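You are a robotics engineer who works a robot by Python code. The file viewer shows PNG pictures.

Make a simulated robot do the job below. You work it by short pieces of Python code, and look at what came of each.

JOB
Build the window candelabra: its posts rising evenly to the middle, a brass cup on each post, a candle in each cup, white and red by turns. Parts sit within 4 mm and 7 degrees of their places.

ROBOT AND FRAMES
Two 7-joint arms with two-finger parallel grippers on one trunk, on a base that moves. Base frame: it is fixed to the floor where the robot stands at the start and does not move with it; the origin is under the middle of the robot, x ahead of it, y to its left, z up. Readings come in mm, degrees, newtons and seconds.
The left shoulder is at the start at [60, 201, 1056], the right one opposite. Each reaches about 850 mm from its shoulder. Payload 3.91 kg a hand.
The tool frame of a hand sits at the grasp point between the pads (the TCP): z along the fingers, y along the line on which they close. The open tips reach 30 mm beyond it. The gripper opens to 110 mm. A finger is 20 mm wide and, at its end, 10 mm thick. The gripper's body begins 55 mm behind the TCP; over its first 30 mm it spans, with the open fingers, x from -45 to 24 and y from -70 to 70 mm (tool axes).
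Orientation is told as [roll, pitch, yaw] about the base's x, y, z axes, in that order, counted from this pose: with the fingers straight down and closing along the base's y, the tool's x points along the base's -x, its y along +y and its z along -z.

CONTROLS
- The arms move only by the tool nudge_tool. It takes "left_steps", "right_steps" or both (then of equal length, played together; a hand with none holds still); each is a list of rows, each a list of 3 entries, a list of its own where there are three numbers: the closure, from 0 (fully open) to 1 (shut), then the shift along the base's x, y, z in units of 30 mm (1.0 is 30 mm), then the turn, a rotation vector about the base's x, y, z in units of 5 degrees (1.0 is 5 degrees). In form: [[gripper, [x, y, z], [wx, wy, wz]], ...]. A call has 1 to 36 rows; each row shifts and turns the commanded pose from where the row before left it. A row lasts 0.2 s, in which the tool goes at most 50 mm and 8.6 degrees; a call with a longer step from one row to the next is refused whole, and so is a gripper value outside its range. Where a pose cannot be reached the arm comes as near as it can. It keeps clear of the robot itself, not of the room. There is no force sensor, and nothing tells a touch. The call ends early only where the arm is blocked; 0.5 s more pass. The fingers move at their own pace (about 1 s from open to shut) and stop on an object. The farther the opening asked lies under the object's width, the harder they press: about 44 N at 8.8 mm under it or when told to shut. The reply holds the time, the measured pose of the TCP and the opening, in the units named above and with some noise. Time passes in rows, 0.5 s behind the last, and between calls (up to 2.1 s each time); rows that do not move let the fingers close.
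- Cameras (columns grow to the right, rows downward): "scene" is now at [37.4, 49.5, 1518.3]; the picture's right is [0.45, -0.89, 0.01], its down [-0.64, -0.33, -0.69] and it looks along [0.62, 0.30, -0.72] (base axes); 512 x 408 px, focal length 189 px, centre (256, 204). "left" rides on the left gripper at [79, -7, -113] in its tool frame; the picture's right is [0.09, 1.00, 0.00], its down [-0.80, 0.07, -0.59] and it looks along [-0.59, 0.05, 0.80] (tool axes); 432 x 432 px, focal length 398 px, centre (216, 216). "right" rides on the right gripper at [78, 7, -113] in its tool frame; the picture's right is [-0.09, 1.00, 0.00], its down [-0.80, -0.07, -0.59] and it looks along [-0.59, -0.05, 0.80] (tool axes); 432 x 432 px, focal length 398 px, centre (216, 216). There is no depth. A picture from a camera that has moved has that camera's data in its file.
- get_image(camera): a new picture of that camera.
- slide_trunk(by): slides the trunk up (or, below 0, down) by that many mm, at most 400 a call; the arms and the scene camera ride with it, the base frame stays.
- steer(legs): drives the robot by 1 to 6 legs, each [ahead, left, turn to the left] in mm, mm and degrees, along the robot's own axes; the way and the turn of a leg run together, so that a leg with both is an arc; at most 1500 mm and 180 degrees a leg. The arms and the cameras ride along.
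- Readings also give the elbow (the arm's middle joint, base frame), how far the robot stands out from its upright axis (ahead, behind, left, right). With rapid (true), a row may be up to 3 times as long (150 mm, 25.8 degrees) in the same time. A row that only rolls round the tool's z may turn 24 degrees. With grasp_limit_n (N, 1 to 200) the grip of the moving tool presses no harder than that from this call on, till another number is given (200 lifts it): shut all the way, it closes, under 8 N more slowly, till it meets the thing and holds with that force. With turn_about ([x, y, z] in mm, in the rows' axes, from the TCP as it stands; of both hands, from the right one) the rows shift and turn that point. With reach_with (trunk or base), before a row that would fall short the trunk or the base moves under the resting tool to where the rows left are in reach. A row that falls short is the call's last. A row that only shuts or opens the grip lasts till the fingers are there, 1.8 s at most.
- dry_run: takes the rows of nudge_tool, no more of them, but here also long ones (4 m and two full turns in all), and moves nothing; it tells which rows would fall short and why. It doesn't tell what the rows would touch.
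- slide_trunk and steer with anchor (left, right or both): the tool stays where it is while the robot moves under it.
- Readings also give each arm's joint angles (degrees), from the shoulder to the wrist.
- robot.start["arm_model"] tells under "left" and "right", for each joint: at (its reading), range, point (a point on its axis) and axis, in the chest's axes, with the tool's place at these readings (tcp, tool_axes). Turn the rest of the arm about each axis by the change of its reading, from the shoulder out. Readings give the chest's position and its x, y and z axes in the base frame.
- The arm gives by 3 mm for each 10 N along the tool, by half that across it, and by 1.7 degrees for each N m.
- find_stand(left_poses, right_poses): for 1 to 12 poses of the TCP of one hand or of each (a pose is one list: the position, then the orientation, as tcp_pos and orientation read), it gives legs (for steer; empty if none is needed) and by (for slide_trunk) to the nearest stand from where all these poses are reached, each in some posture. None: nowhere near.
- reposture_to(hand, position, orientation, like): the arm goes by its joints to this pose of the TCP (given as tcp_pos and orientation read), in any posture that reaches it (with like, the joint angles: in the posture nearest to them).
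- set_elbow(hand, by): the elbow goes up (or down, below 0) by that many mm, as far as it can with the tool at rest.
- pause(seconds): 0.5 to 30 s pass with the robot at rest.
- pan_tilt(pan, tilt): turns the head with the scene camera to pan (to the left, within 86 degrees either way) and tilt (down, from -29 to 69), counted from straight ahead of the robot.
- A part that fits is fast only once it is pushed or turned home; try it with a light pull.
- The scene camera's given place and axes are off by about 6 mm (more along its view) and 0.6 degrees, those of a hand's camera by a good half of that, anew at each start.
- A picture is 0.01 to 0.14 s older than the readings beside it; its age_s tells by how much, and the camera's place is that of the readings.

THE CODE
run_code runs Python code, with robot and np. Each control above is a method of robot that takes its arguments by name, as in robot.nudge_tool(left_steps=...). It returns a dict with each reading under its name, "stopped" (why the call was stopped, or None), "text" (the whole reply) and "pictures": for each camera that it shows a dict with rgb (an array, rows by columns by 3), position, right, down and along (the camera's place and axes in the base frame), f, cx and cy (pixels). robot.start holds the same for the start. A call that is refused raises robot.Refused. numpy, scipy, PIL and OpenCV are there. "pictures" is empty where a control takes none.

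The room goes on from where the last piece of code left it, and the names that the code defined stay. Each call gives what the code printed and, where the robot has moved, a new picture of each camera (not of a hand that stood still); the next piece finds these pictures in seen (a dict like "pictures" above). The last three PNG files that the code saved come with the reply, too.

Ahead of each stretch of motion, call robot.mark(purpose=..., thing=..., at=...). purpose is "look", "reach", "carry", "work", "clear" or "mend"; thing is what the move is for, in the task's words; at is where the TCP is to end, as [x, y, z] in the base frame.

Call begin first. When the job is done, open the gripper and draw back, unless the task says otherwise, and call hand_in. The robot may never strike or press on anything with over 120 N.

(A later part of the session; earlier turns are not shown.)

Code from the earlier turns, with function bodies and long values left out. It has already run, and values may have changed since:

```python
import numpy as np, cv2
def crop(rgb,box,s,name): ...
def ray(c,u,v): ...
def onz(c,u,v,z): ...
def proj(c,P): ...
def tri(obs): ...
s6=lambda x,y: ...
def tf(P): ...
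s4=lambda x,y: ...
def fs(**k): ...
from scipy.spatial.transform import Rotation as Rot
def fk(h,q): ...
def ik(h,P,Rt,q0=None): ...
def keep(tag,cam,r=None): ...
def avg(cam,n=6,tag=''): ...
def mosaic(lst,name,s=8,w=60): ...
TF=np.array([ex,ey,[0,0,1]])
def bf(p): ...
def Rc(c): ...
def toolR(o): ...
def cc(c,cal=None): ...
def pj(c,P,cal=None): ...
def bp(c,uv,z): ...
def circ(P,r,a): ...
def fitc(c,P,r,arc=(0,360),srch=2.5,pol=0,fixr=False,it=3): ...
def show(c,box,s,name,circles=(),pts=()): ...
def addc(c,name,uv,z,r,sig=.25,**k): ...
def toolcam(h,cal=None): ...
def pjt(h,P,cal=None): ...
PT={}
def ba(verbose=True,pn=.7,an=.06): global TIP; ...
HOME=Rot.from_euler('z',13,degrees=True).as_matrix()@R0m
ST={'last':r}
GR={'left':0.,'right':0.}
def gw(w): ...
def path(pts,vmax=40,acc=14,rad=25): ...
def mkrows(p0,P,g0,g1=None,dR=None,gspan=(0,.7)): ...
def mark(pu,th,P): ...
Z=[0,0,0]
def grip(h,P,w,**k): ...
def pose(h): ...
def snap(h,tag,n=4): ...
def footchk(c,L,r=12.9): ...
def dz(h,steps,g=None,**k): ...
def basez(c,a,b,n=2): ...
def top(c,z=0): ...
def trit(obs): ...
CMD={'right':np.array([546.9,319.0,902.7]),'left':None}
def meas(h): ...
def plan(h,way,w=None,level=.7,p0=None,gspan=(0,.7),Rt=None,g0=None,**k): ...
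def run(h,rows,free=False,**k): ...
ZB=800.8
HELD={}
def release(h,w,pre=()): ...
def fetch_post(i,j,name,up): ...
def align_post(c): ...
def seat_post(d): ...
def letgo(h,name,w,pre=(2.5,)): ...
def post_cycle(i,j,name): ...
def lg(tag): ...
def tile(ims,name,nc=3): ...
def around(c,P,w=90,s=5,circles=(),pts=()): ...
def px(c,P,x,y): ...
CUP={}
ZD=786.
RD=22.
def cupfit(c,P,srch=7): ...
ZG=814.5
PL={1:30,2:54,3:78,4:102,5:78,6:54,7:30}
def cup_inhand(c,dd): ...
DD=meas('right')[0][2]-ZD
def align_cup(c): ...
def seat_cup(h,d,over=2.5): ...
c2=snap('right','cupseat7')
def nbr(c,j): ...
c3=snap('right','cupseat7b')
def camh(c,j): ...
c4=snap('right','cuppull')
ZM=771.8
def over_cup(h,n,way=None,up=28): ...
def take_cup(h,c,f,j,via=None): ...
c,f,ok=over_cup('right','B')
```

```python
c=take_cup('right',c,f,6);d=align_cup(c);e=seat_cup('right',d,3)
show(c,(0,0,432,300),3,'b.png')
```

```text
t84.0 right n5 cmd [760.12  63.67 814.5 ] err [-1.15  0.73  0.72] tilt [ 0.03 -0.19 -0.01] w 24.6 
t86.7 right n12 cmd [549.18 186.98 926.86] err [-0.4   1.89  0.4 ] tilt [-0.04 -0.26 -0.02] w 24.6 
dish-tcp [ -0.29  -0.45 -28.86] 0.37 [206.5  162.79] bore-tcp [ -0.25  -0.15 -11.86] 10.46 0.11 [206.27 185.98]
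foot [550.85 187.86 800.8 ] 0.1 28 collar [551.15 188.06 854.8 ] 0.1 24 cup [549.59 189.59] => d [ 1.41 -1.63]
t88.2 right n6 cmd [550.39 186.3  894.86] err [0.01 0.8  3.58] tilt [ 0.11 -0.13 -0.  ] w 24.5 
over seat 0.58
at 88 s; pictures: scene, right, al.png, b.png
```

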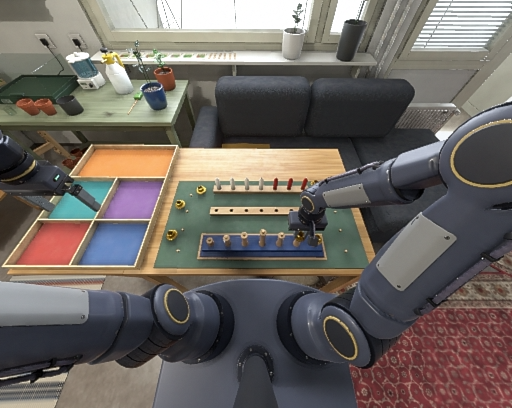

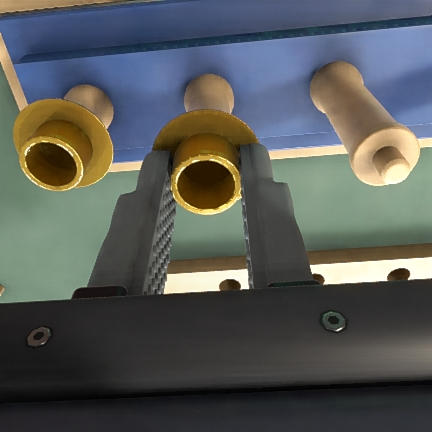

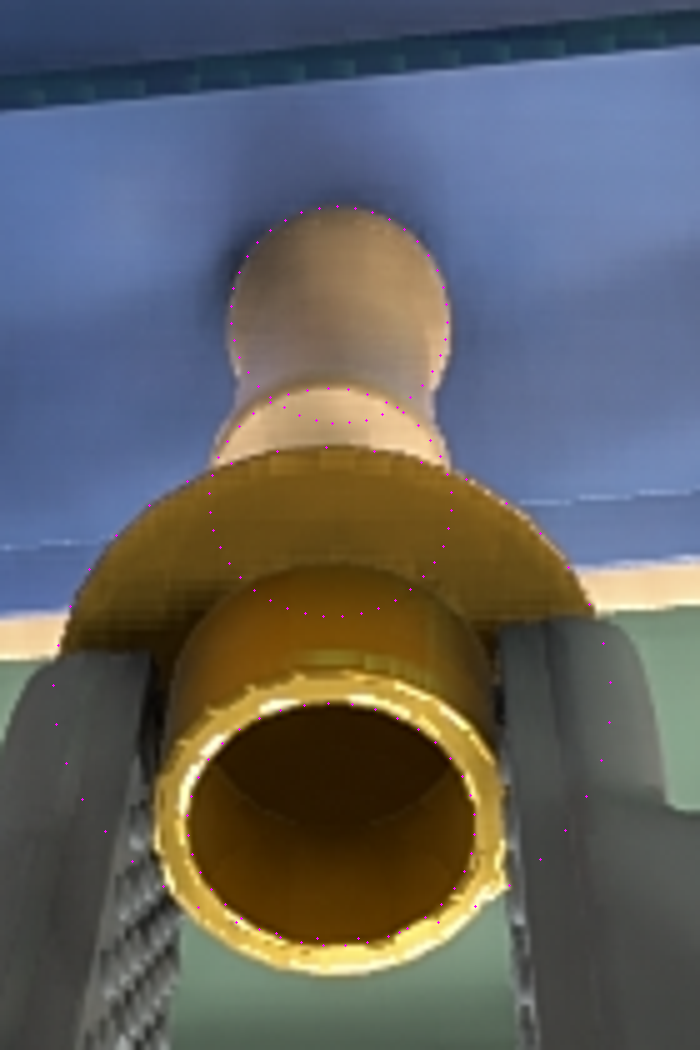

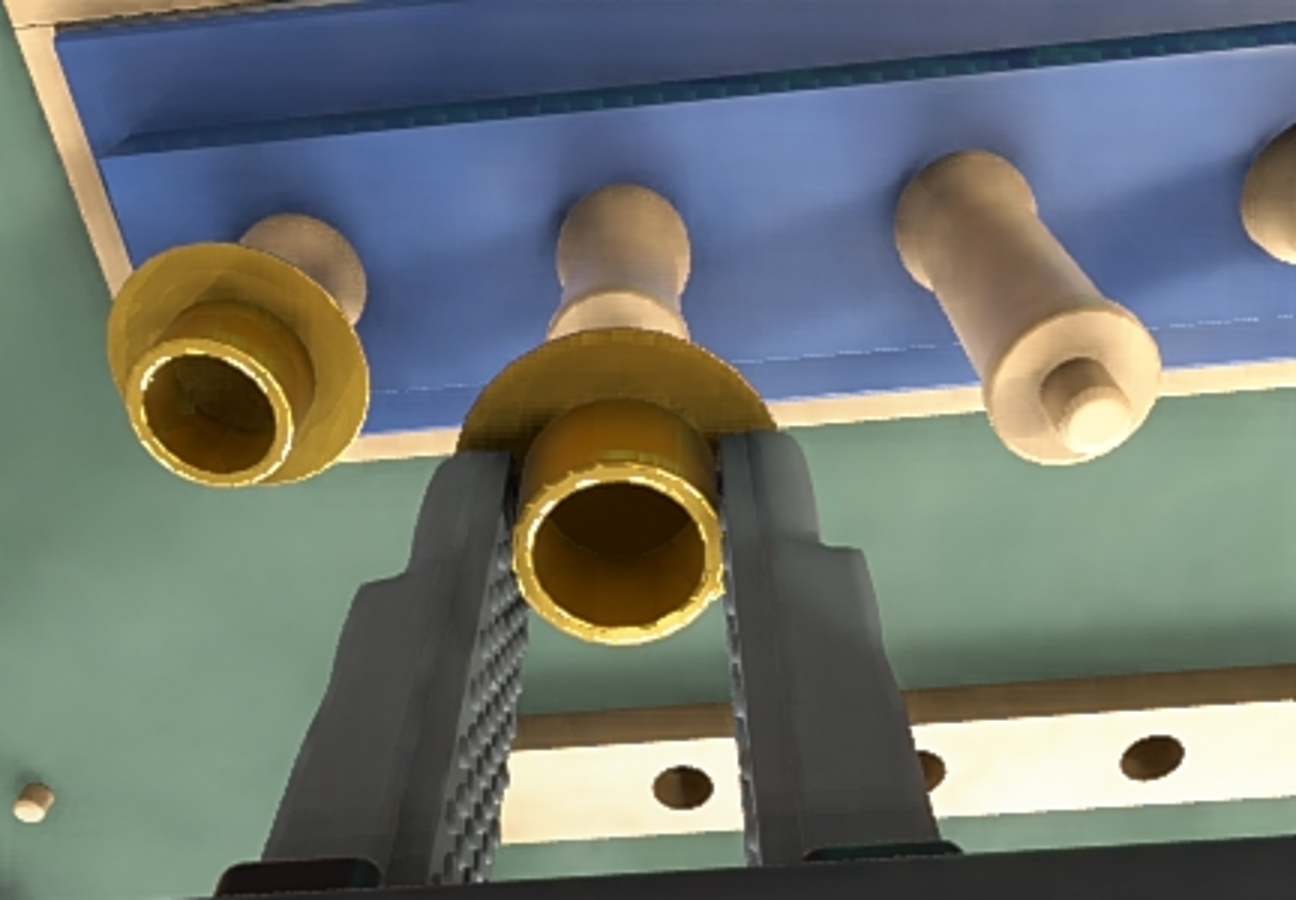

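```python
def cup_cycle(h,n,j,way=None,via=None,rel=True):
    if rel: letgo(h,HELD['name'],42,pre=(3,))
    c,f,ok=over_cup(h,n,way)
    assert ok
    c=take_cup(h,c,f,j,via);d=align_cup(c);e=seat_cup(h,d,3)
    show(c,(0,0,432,300),3,'b.png');return c,e
c,e=cup_cycle('right','D',5)
```

```text
t89.1 right n2 cmd [550.39 186.3  897.86] err [-0.02  0.37  0.05] tilt [ 0.02 -0.06  0.06] w 41.8 
t92.2 right n13 cmd [751.93 -53.1  845.  ] err [ 0.16 -0.25 -0.42] tilt [0.32 0.13 0.15] w 45.6 
dish [750.82 -51.91 786.  ] 22.02 0.1 bore [750.72 -51.92 803.  ] 10.36 0.1
t93.8 right n5 cmd [751.34 -52.24 814.5 ] err [-1.05  0.38 -0.91] tilt [ 0.36 -0.1   0.08] w 24.8 
t97.3 right n15 cmd [548.95 253.03 950.05] err [ 0.67  0.38 -0.02] tilt [ 0.08 -0.18  0.08] w 24.5 
dish-tcp [  0.68  -0.14 -28.05] 0.17 [207.28 165.88] bore-tcp [  0.71  -0.1  -11.05] 10.42 0.12 [206.56 189.42]
foot [549.52 252.93 800.8 ] 0.09 28 collar [549.62 253.18 878.8 ] 0.18 25 cup [550.26 253.36] => d [-0.69 -0.3 ]
t98.8 right n6 cmd [548.6  252.91 918.05] err [-0.81  1.2   4.24] tilt [ 0.13 -0.12  0.14] w 24.5 
over seat 1.24
at 99 s; pictures: scene, right, a.png, al.png, b.png
```

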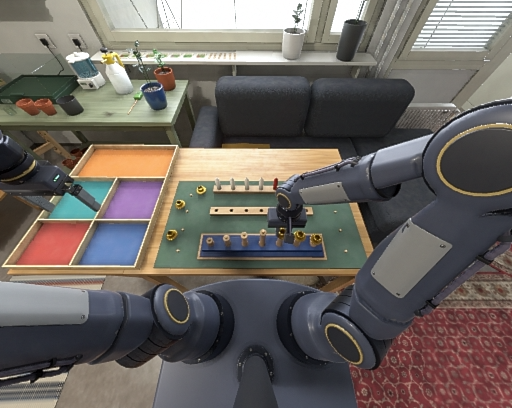

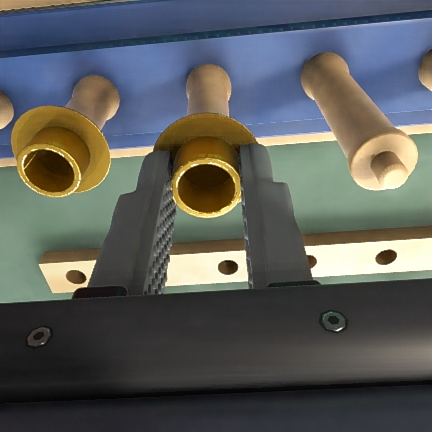

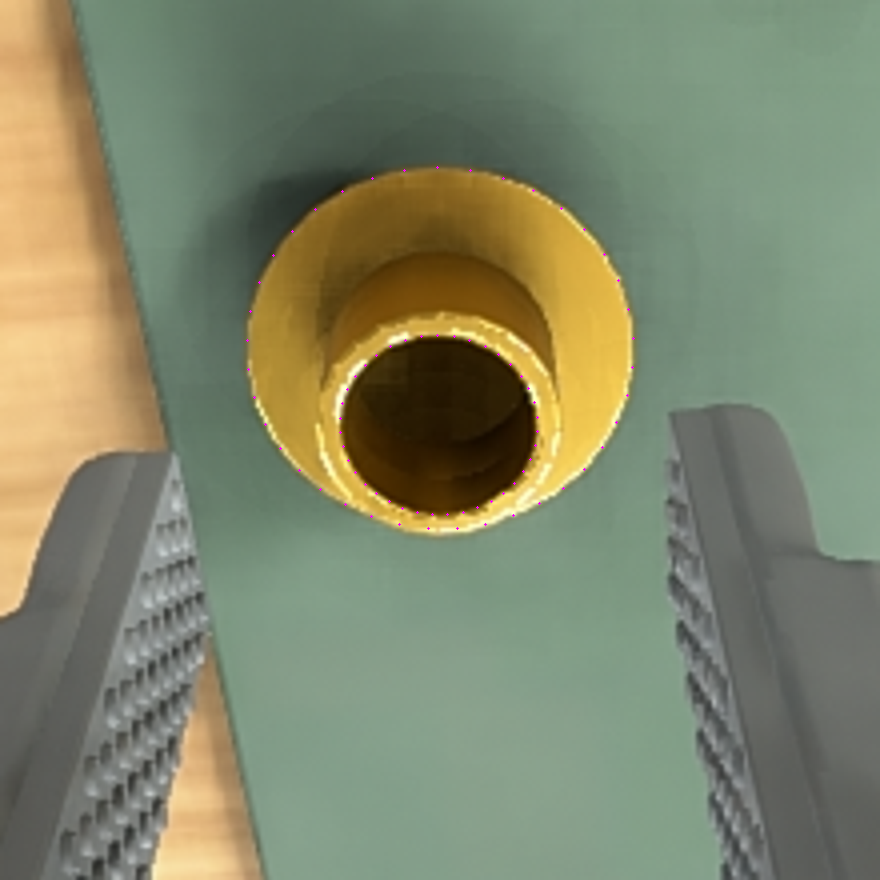

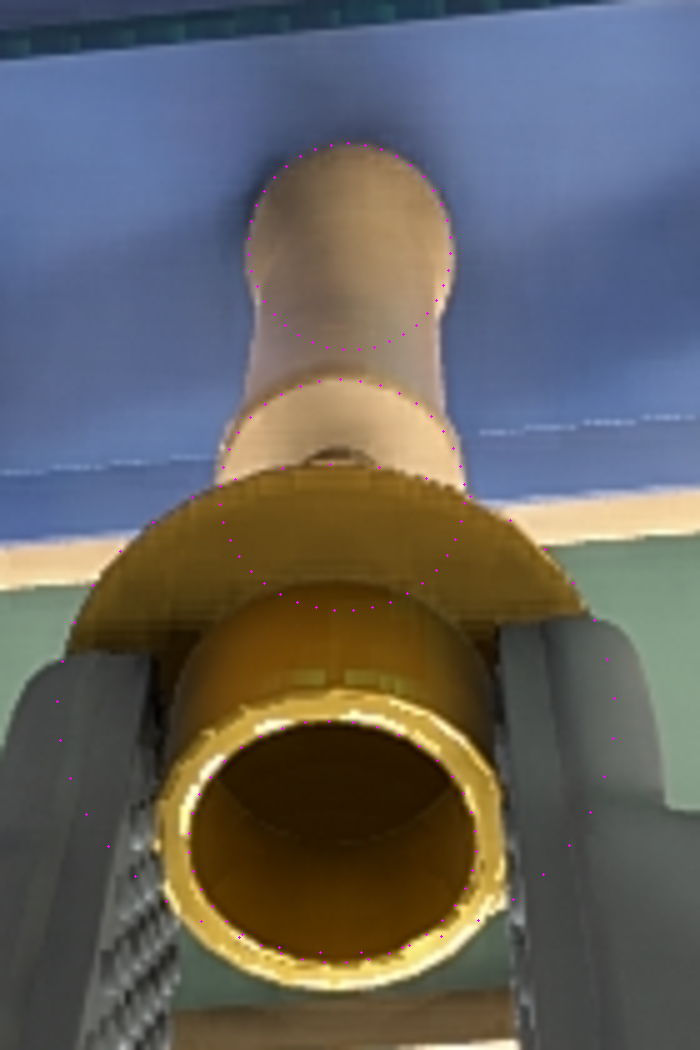

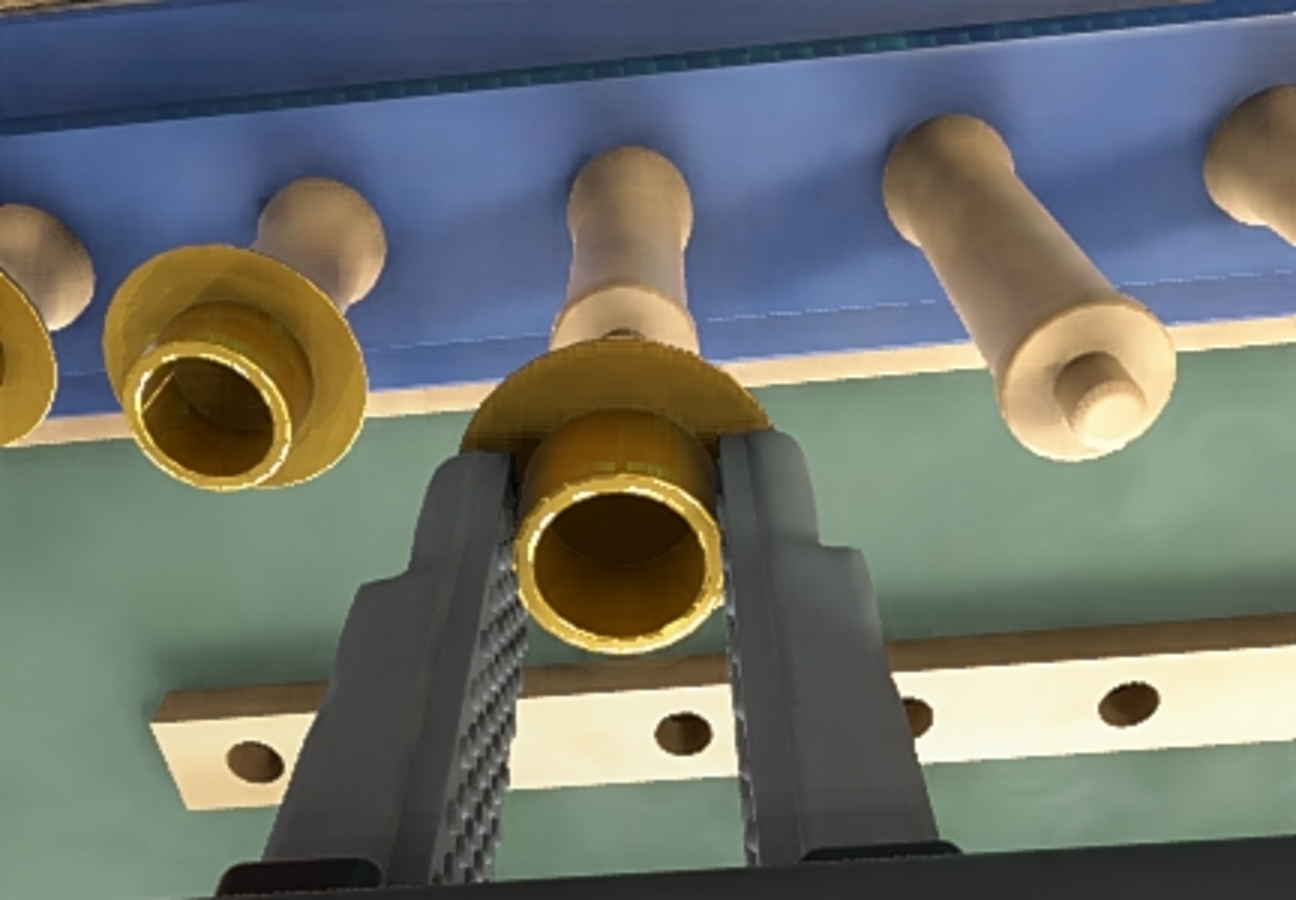

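```python
P=CUP['C'];c0=CMD['right'].copy()
way=[[c0[0],c0[1],c0[2]+31],[770,70,935],[P[0],P[1],895],[P[0],P[1],845]]
print(robot.dry_run(right_steps=plan('right',way+[[P[0],P[1],814]],vmax=48,acc=30))['text'])
letgo('right','brass cup',42,pre=(3,))
c,f,ok=over_cup('right','C',way);print(ok,ST['last']['right_joint angles'])
```

```text
every row is in reach
t99.7 right n2 cmd [548.6  252.91 921.05] err [-0.41  1.11 -0.  ] tilt [ 0.08 -0.04  0.15] w 42.5 
t103.1 right n15 cmd [861.77  55.91 845.  ] err [-0.86 -0.13 -1.3 ] tilt [ 0.16 -0.39 -0.34] w 46.6 
dish [861.23  55.89 786.  ] 21.93 0.11 bore [861.1   55.86 803.  ] 10.36 0.11
True [4.7, 62.7, -8.6, 52.3, -13.5, 62.5, -2.2]
at 103 s; pictures: scene, right, a.png
```

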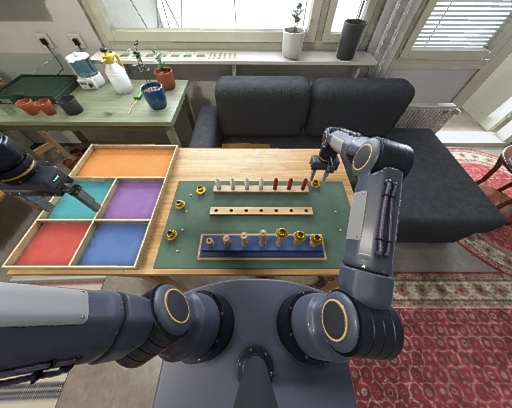

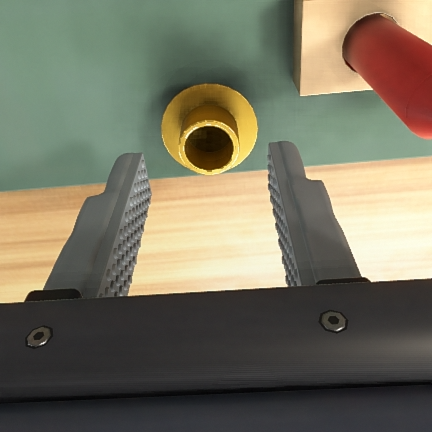

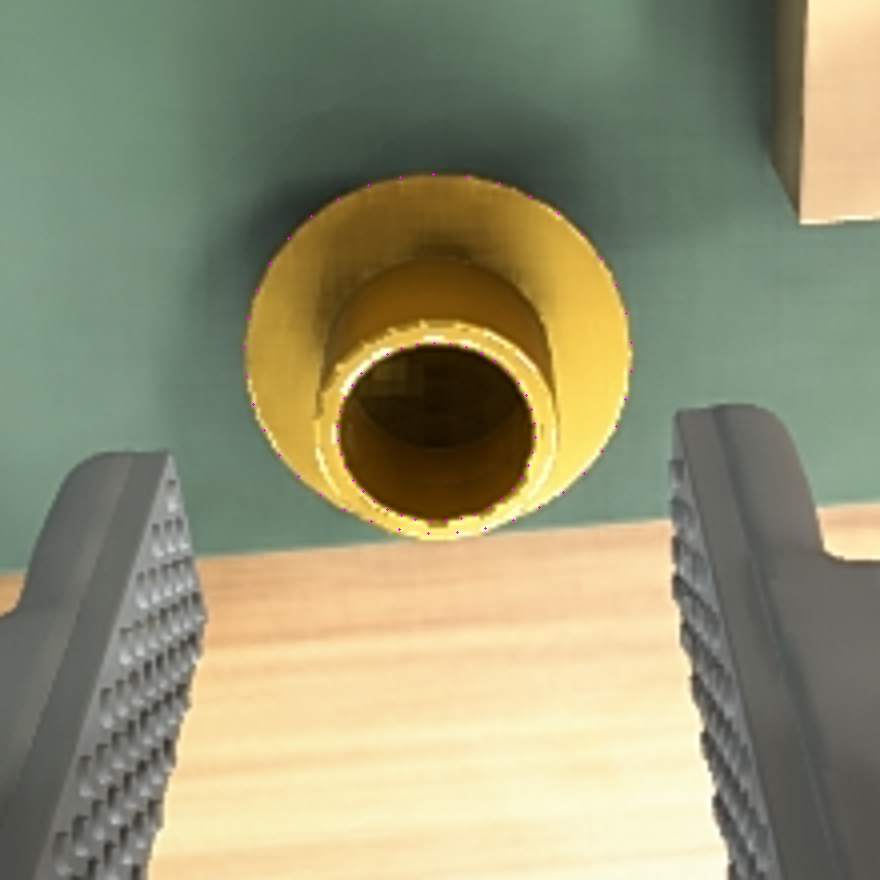

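```python
OVC=c
c=take_cup('right',c,f,4,via=[[862,56,880],[775,78,928],[605,285,978]]);d=align_cup(c);e=seat_cup('right',d,3)
show(c,(0,0,432,300),3,'b.png')
```

```text
t104.8 right n5 cmd [861.58  56.46 814.5 ] err [-0.35 -0.2   0.83] tilt [ 0.07  0.02 -0.27] w 24.2 
t108.5 right n16 cmd [548.72 319.08 974.92] err [-0.38  0.39  0.76] tilt [ 0.07 -0.   -0.31] w 24.1 
dish-tcp [ -0.03  -0.06 -28.92] 0.13 [207.38 163.39] bore-tcp [ -0.2   -0.05 -11.92] 10.34 0.12 [206.5  186.07]
foot [549.39 319.01 800.8 ] 0.1 28 collar [549.47 319.18 902.8 ] 0.11 23 cup [549.23 319.82] => d [ 0.2  -0.72]
t110.0 right n6 cmd [548.73 318.55 942.92] err [-0.38  0.7   3.63] tilt [ 0.07  0.01 -0.24] w 24.1 
over seat 0.63
at 110 s; pictures: scene, right, al.png, b.png
```

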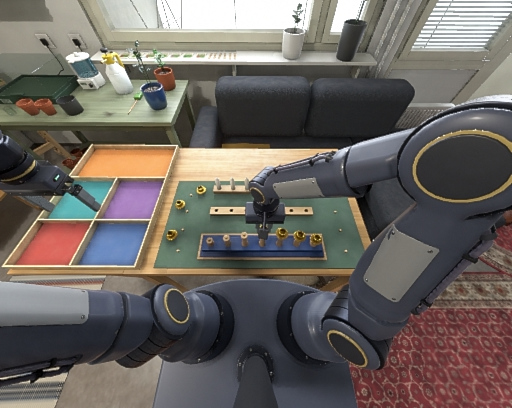

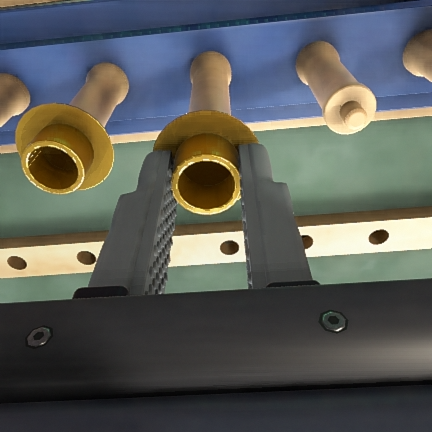

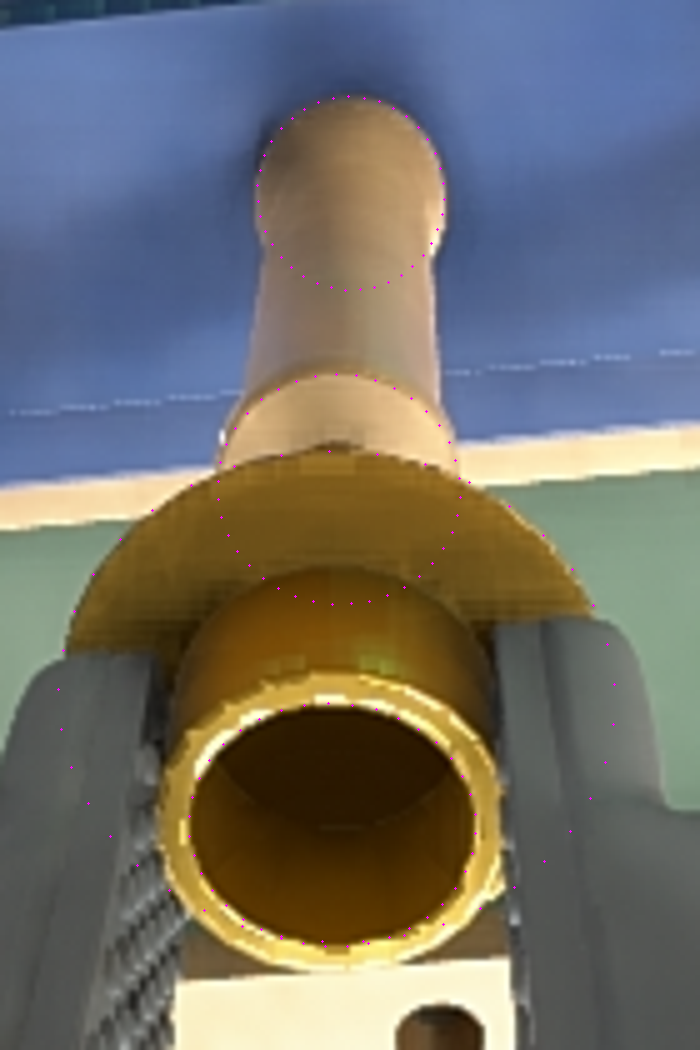

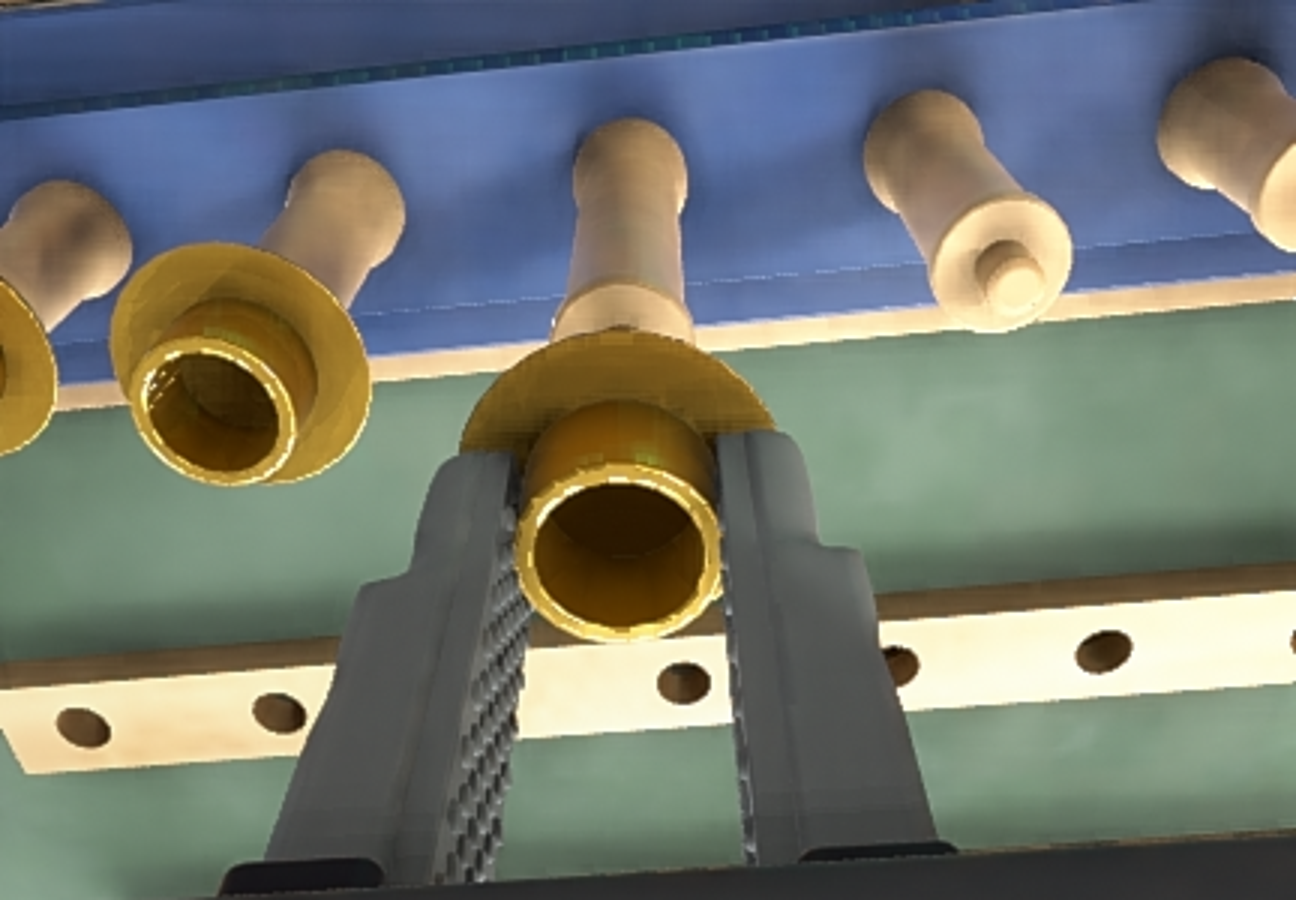

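```python
def run2(rl,rr,free=True):
    n=max(len(rl),len(rr));pad=lambda r:r+[[r[-1][0],Z,Z]]*(n-len(r))
    rl,rr=pad(rl),pad(rr);rd=robot.nudge_tool(left_steps=rl,right_steps=rr);ST['last']=rd
    for h,rows in (('left',rl),('right',rr)):
        GR[h]=rows[-1][0];CMD[h]=CMD[h]+TF@(np.sum([x[1] for x in rows],0)*30);p,R=meas(h)
        print(f"t{rd['t']} {h} n{n} cmd",CMD[h],'err',p-CMD[h],'tilt',np.degrees(TF@Rot.from_matrix(R@HOME.T).as_rotvec()),'w',rd[h+'_gripper_width'],rd['stopped'])
        if free and not rd['stopped']:CMD[h]=CMD[h]+.5*(p-CMD[h])
    if rd['stopped']: raise RuntimeError(rd['text'])
letgo('right','brass cup',42,pre=(3,))
CMD['left']=meas('left')[0];print(CMD['left'])
Lc=snap('left','L2');f=fitc(Lc,CUP['E'],RD,fixr=True,srch=5);print(f['P'],f['rms'])
P=CUP['E'];c0=CMD['right'].copy()
rl=plan('left',[[P[0],P[1],930],[P[0],P[1],845]],w=46,rad=55,vmax=32,acc=9,level=1)
rr=plan('right',[[c0[0],c0[1],c0[2]+30],[c0[0]+60,c0[1]-25,c0[2]+30],[830,122,945],[830,122,908]],w=40,rad=[15,40,30],vmax=42,acc=11)
print(len(rl),len(rr))
mark('reach','brass cup',[P[0],P[1],ZG])
run2(rl,rr)
c=snap('left','overE');f,g=cupfit(c,P);CR=snap('right','overc7')
show(c,(0,0,432,280),3,'a.png',[(f['P'],RD),(g['P'],10.4),(PT['gL2'],4),(PT['gL3'],4)]);show(CR,(0,0,432,300),3,'b.png',[([830,122+66*i,788],11) for i in range(3)])
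```

```text
t110.9 right n2 cmd [548.73 318.55 945.92] err [-1.2   0.69  1.13] tilt [-0.01  0.12 -0.31] w 42.1 
[ 527.07  810.92 1107.99]
[589.21 685.88 786.  ] 0.09371682149859206
14 14
t114.9 left n14 cmd [590.58 684.71 845.  ] err [-1.96 -1.1   0.54] tilt [-0.1   0.15  0.19] w 46.5 None
t114.9 right n14 cmd [830. 122. 908.] err [-0.45  0.76  0.52] tilt [ 0.11 -0.4   0.31] w 40.2 None
dish [587.32 685.6  786.  ] 21.86 0.17 bore [587.39 685.6  803.  ] 10.45 0.1
at 115 s; pictures: scene, right, left, a.png, b.png
```

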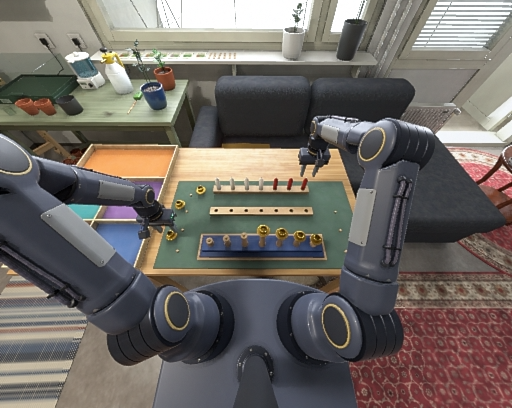

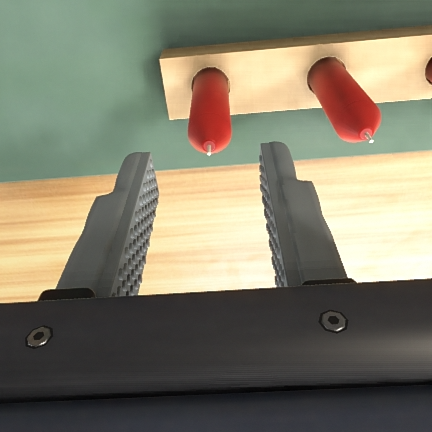

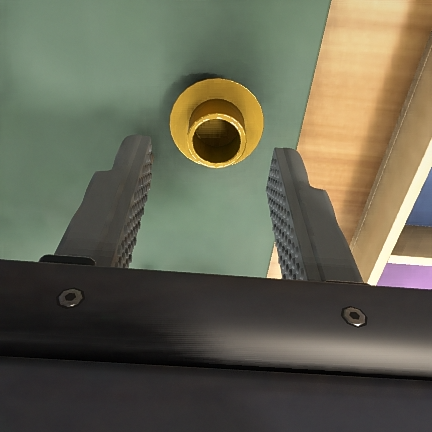

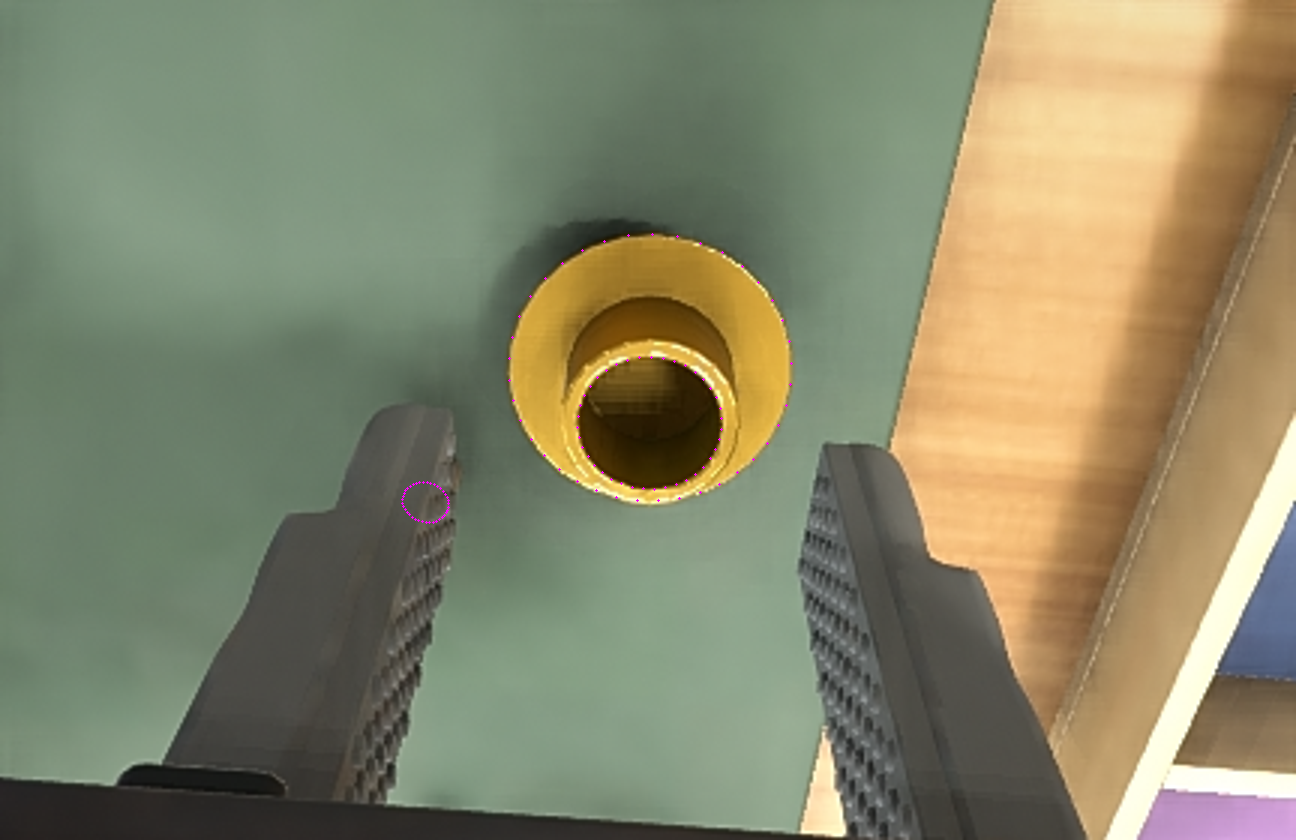

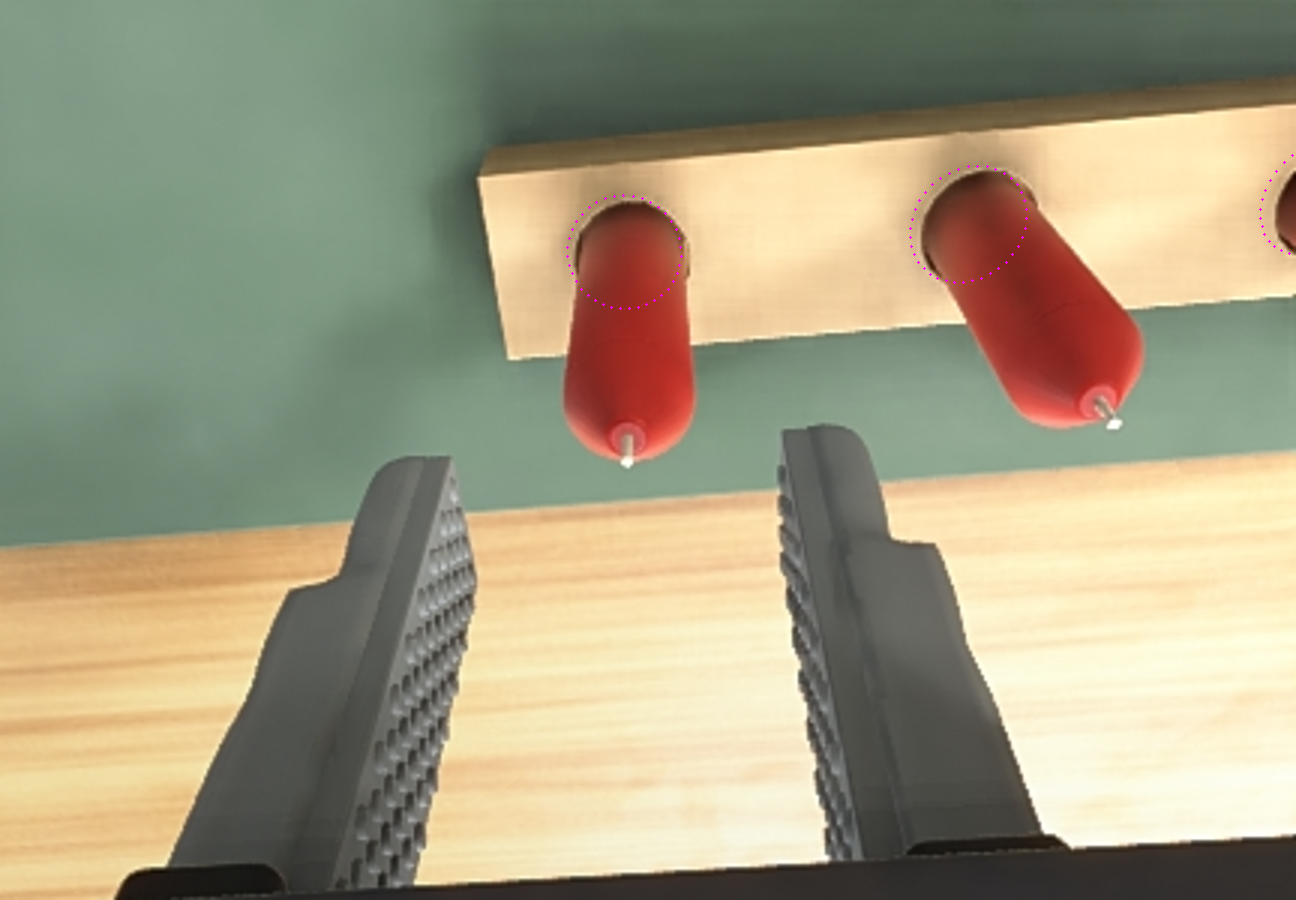

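```python
print(pjt('left',[[9.44,-23.25,24],[9.44,23.25,24]]),np.array([[452,409],[824,444]])/3)
print(pjt('right',[[9.44,-20.1,24],[9.44,20.1,24]]),np.array([[451,457],[783,430]])/3)
c=take_cup('left',c,f,1);d=align_cup(c)
H=PT['h2'];print('post2',nbr(c,2)['P'],fitc(c,[H[0],H[1],ZB+54],11.8,srch=5))if 0 else None
a=nbr(c,2);b=fitc(c,[*a['P'][:2],ZB+54],11.8,srch=4);print(b['P'],b['r'])
show(c,(0,0,432,280),3,'b.png')
```

```text
[[152.12 136.67]
 [273.55 147.32]] [[150.67 136.33]
 [274.67 148.  ]]
[[151.67 151.97]
 [258.8  143.63]] [[150.33 152.33]
 [261.   143.33]]
t116.7 left n5 cmd [588.96 686.19 814.5 ] err [-0.57 -1.43  0.85] tilt [-0.16 -0.16  0.23] w 24.5 
t119.0 left n10 cmd [548.05 517.24 902.92] err [ 0.54 -1.38 -0.27] tilt [ 0.2   0.1  -0.12] w 24.4 
dish-tcp [  0.35  -0.08 -28.92] 0.48 [210.73 158.7 ] bore-tcp [  0.02   0.03 -11.92] 10.37 0.12 [210.61 179.74]
foot [547.22 516.43 800.8 ] 0.16 27 collar [547.35 516.36 830.8 ] 0.19 26 cup [548.22 516.02] => d [-0.94  0.38]
foot 2 [546.99 450.29 800.8 ] [91.78 82.5 ]
[546.85 450.57 854.8 ] 11.996344230353994
at 119 s; pictures: scene, left, al.png, b.png
```

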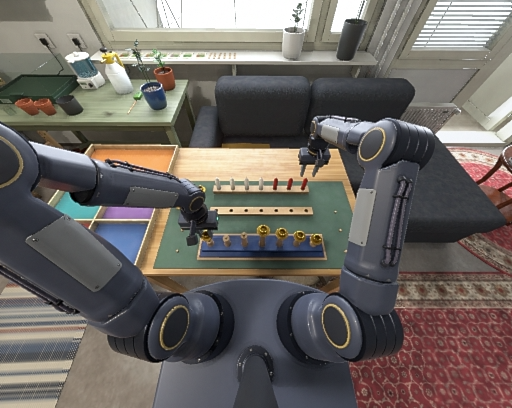

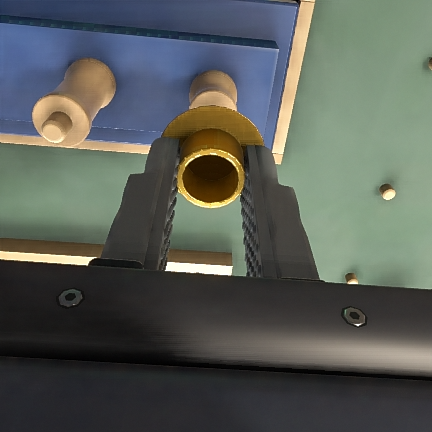

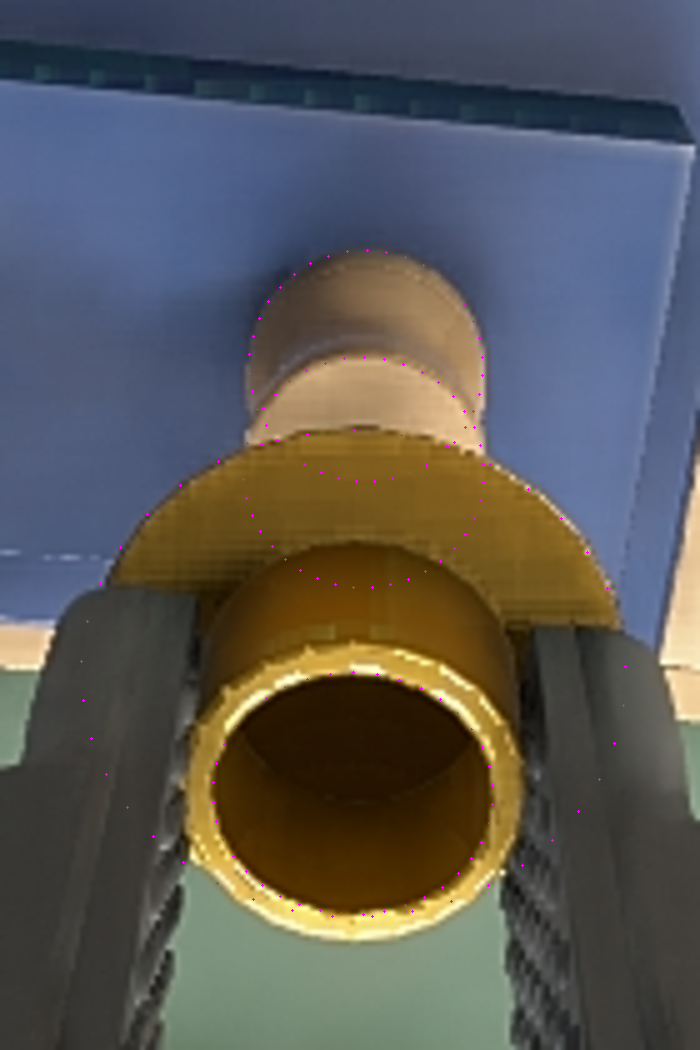

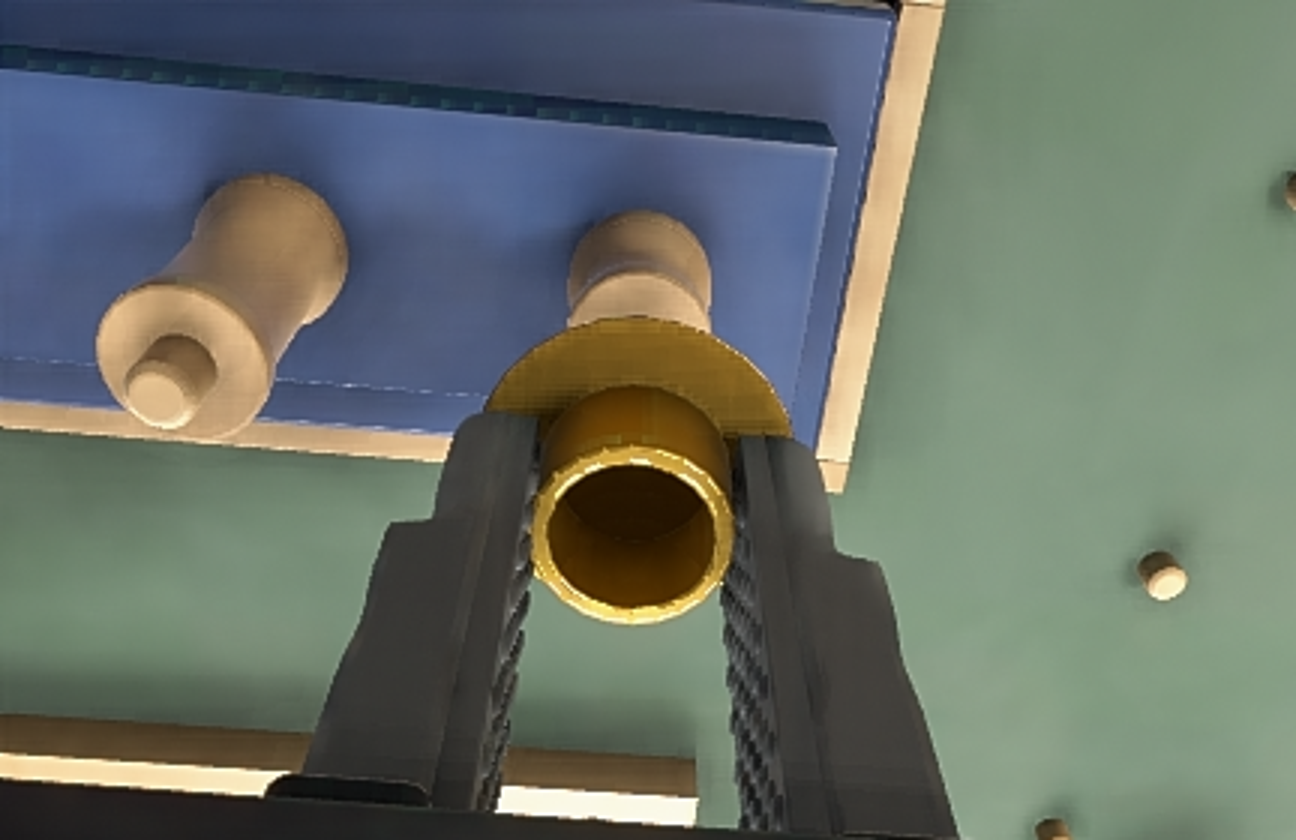

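```python
e=seat_cup('left',d,3);assert e<2.5
CUP['F']+=[-2,.5,0];CUP['G']+=[-2,.5,0]
c,e=cup_cycle('left','F',2)
```

```text
t120.5 left n6 cmd [547.38 516.93 870.92] err [-0.86 -1.44  4.79] tilt [ 0.2   0.01 -0.08] w 24.4 
over seat 1.79
t121.4 left n2 cmd [547.38 516.93 873.92] err [-0.15 -0.73  0.91] tilt [ 0.21  0.11 -0.09] w 42.3 
t124.4 left n12 cmd [737.44 685.01 845.  ] err [-0.34 -0.84  0.23] tilt [ 0.17 -0.   -0.23] w 45.4 
dish [737.82 684.76 786.  ] 21.84 0.18 bore [737.89 684.69 803.  ] 10.45 0.11
t126.2 left n5 cmd [737.64 685.42 814.5 ] err [-0.67  0.4   0.36] tilt [ 0.09  0.17 -0.14] w 25.0 
t129.3 left n13 cmd [548.27 451.19 926.68] err [ 0.2  -0.03  1.82] tilt [ 0.1   0.15 -0.2 ] w 25.0 
dish-tcp [  0.09   0.05 -28.68] 0.24 [211.22 158.45] bore-tcp [  0.1    0.07 -11.68] 10.44 0.14 [210.74 180.28]
foot [548.2  450.94 800.8 ] 0.08 27 collar [548.37 451.01 854.8 ] 0.19 25 cup [548.74 450.95] => d [-0.46  0.03]
t130.7 left n6 cmd [547.92 451.2  894.68] err [ 0.3  -0.38  4.58] tilt [ 0.3  -0.15  0.25] w 25.0 
over seat 1.58
at 131 s; pictures: scene, left, a.png, al.png, b.png
```

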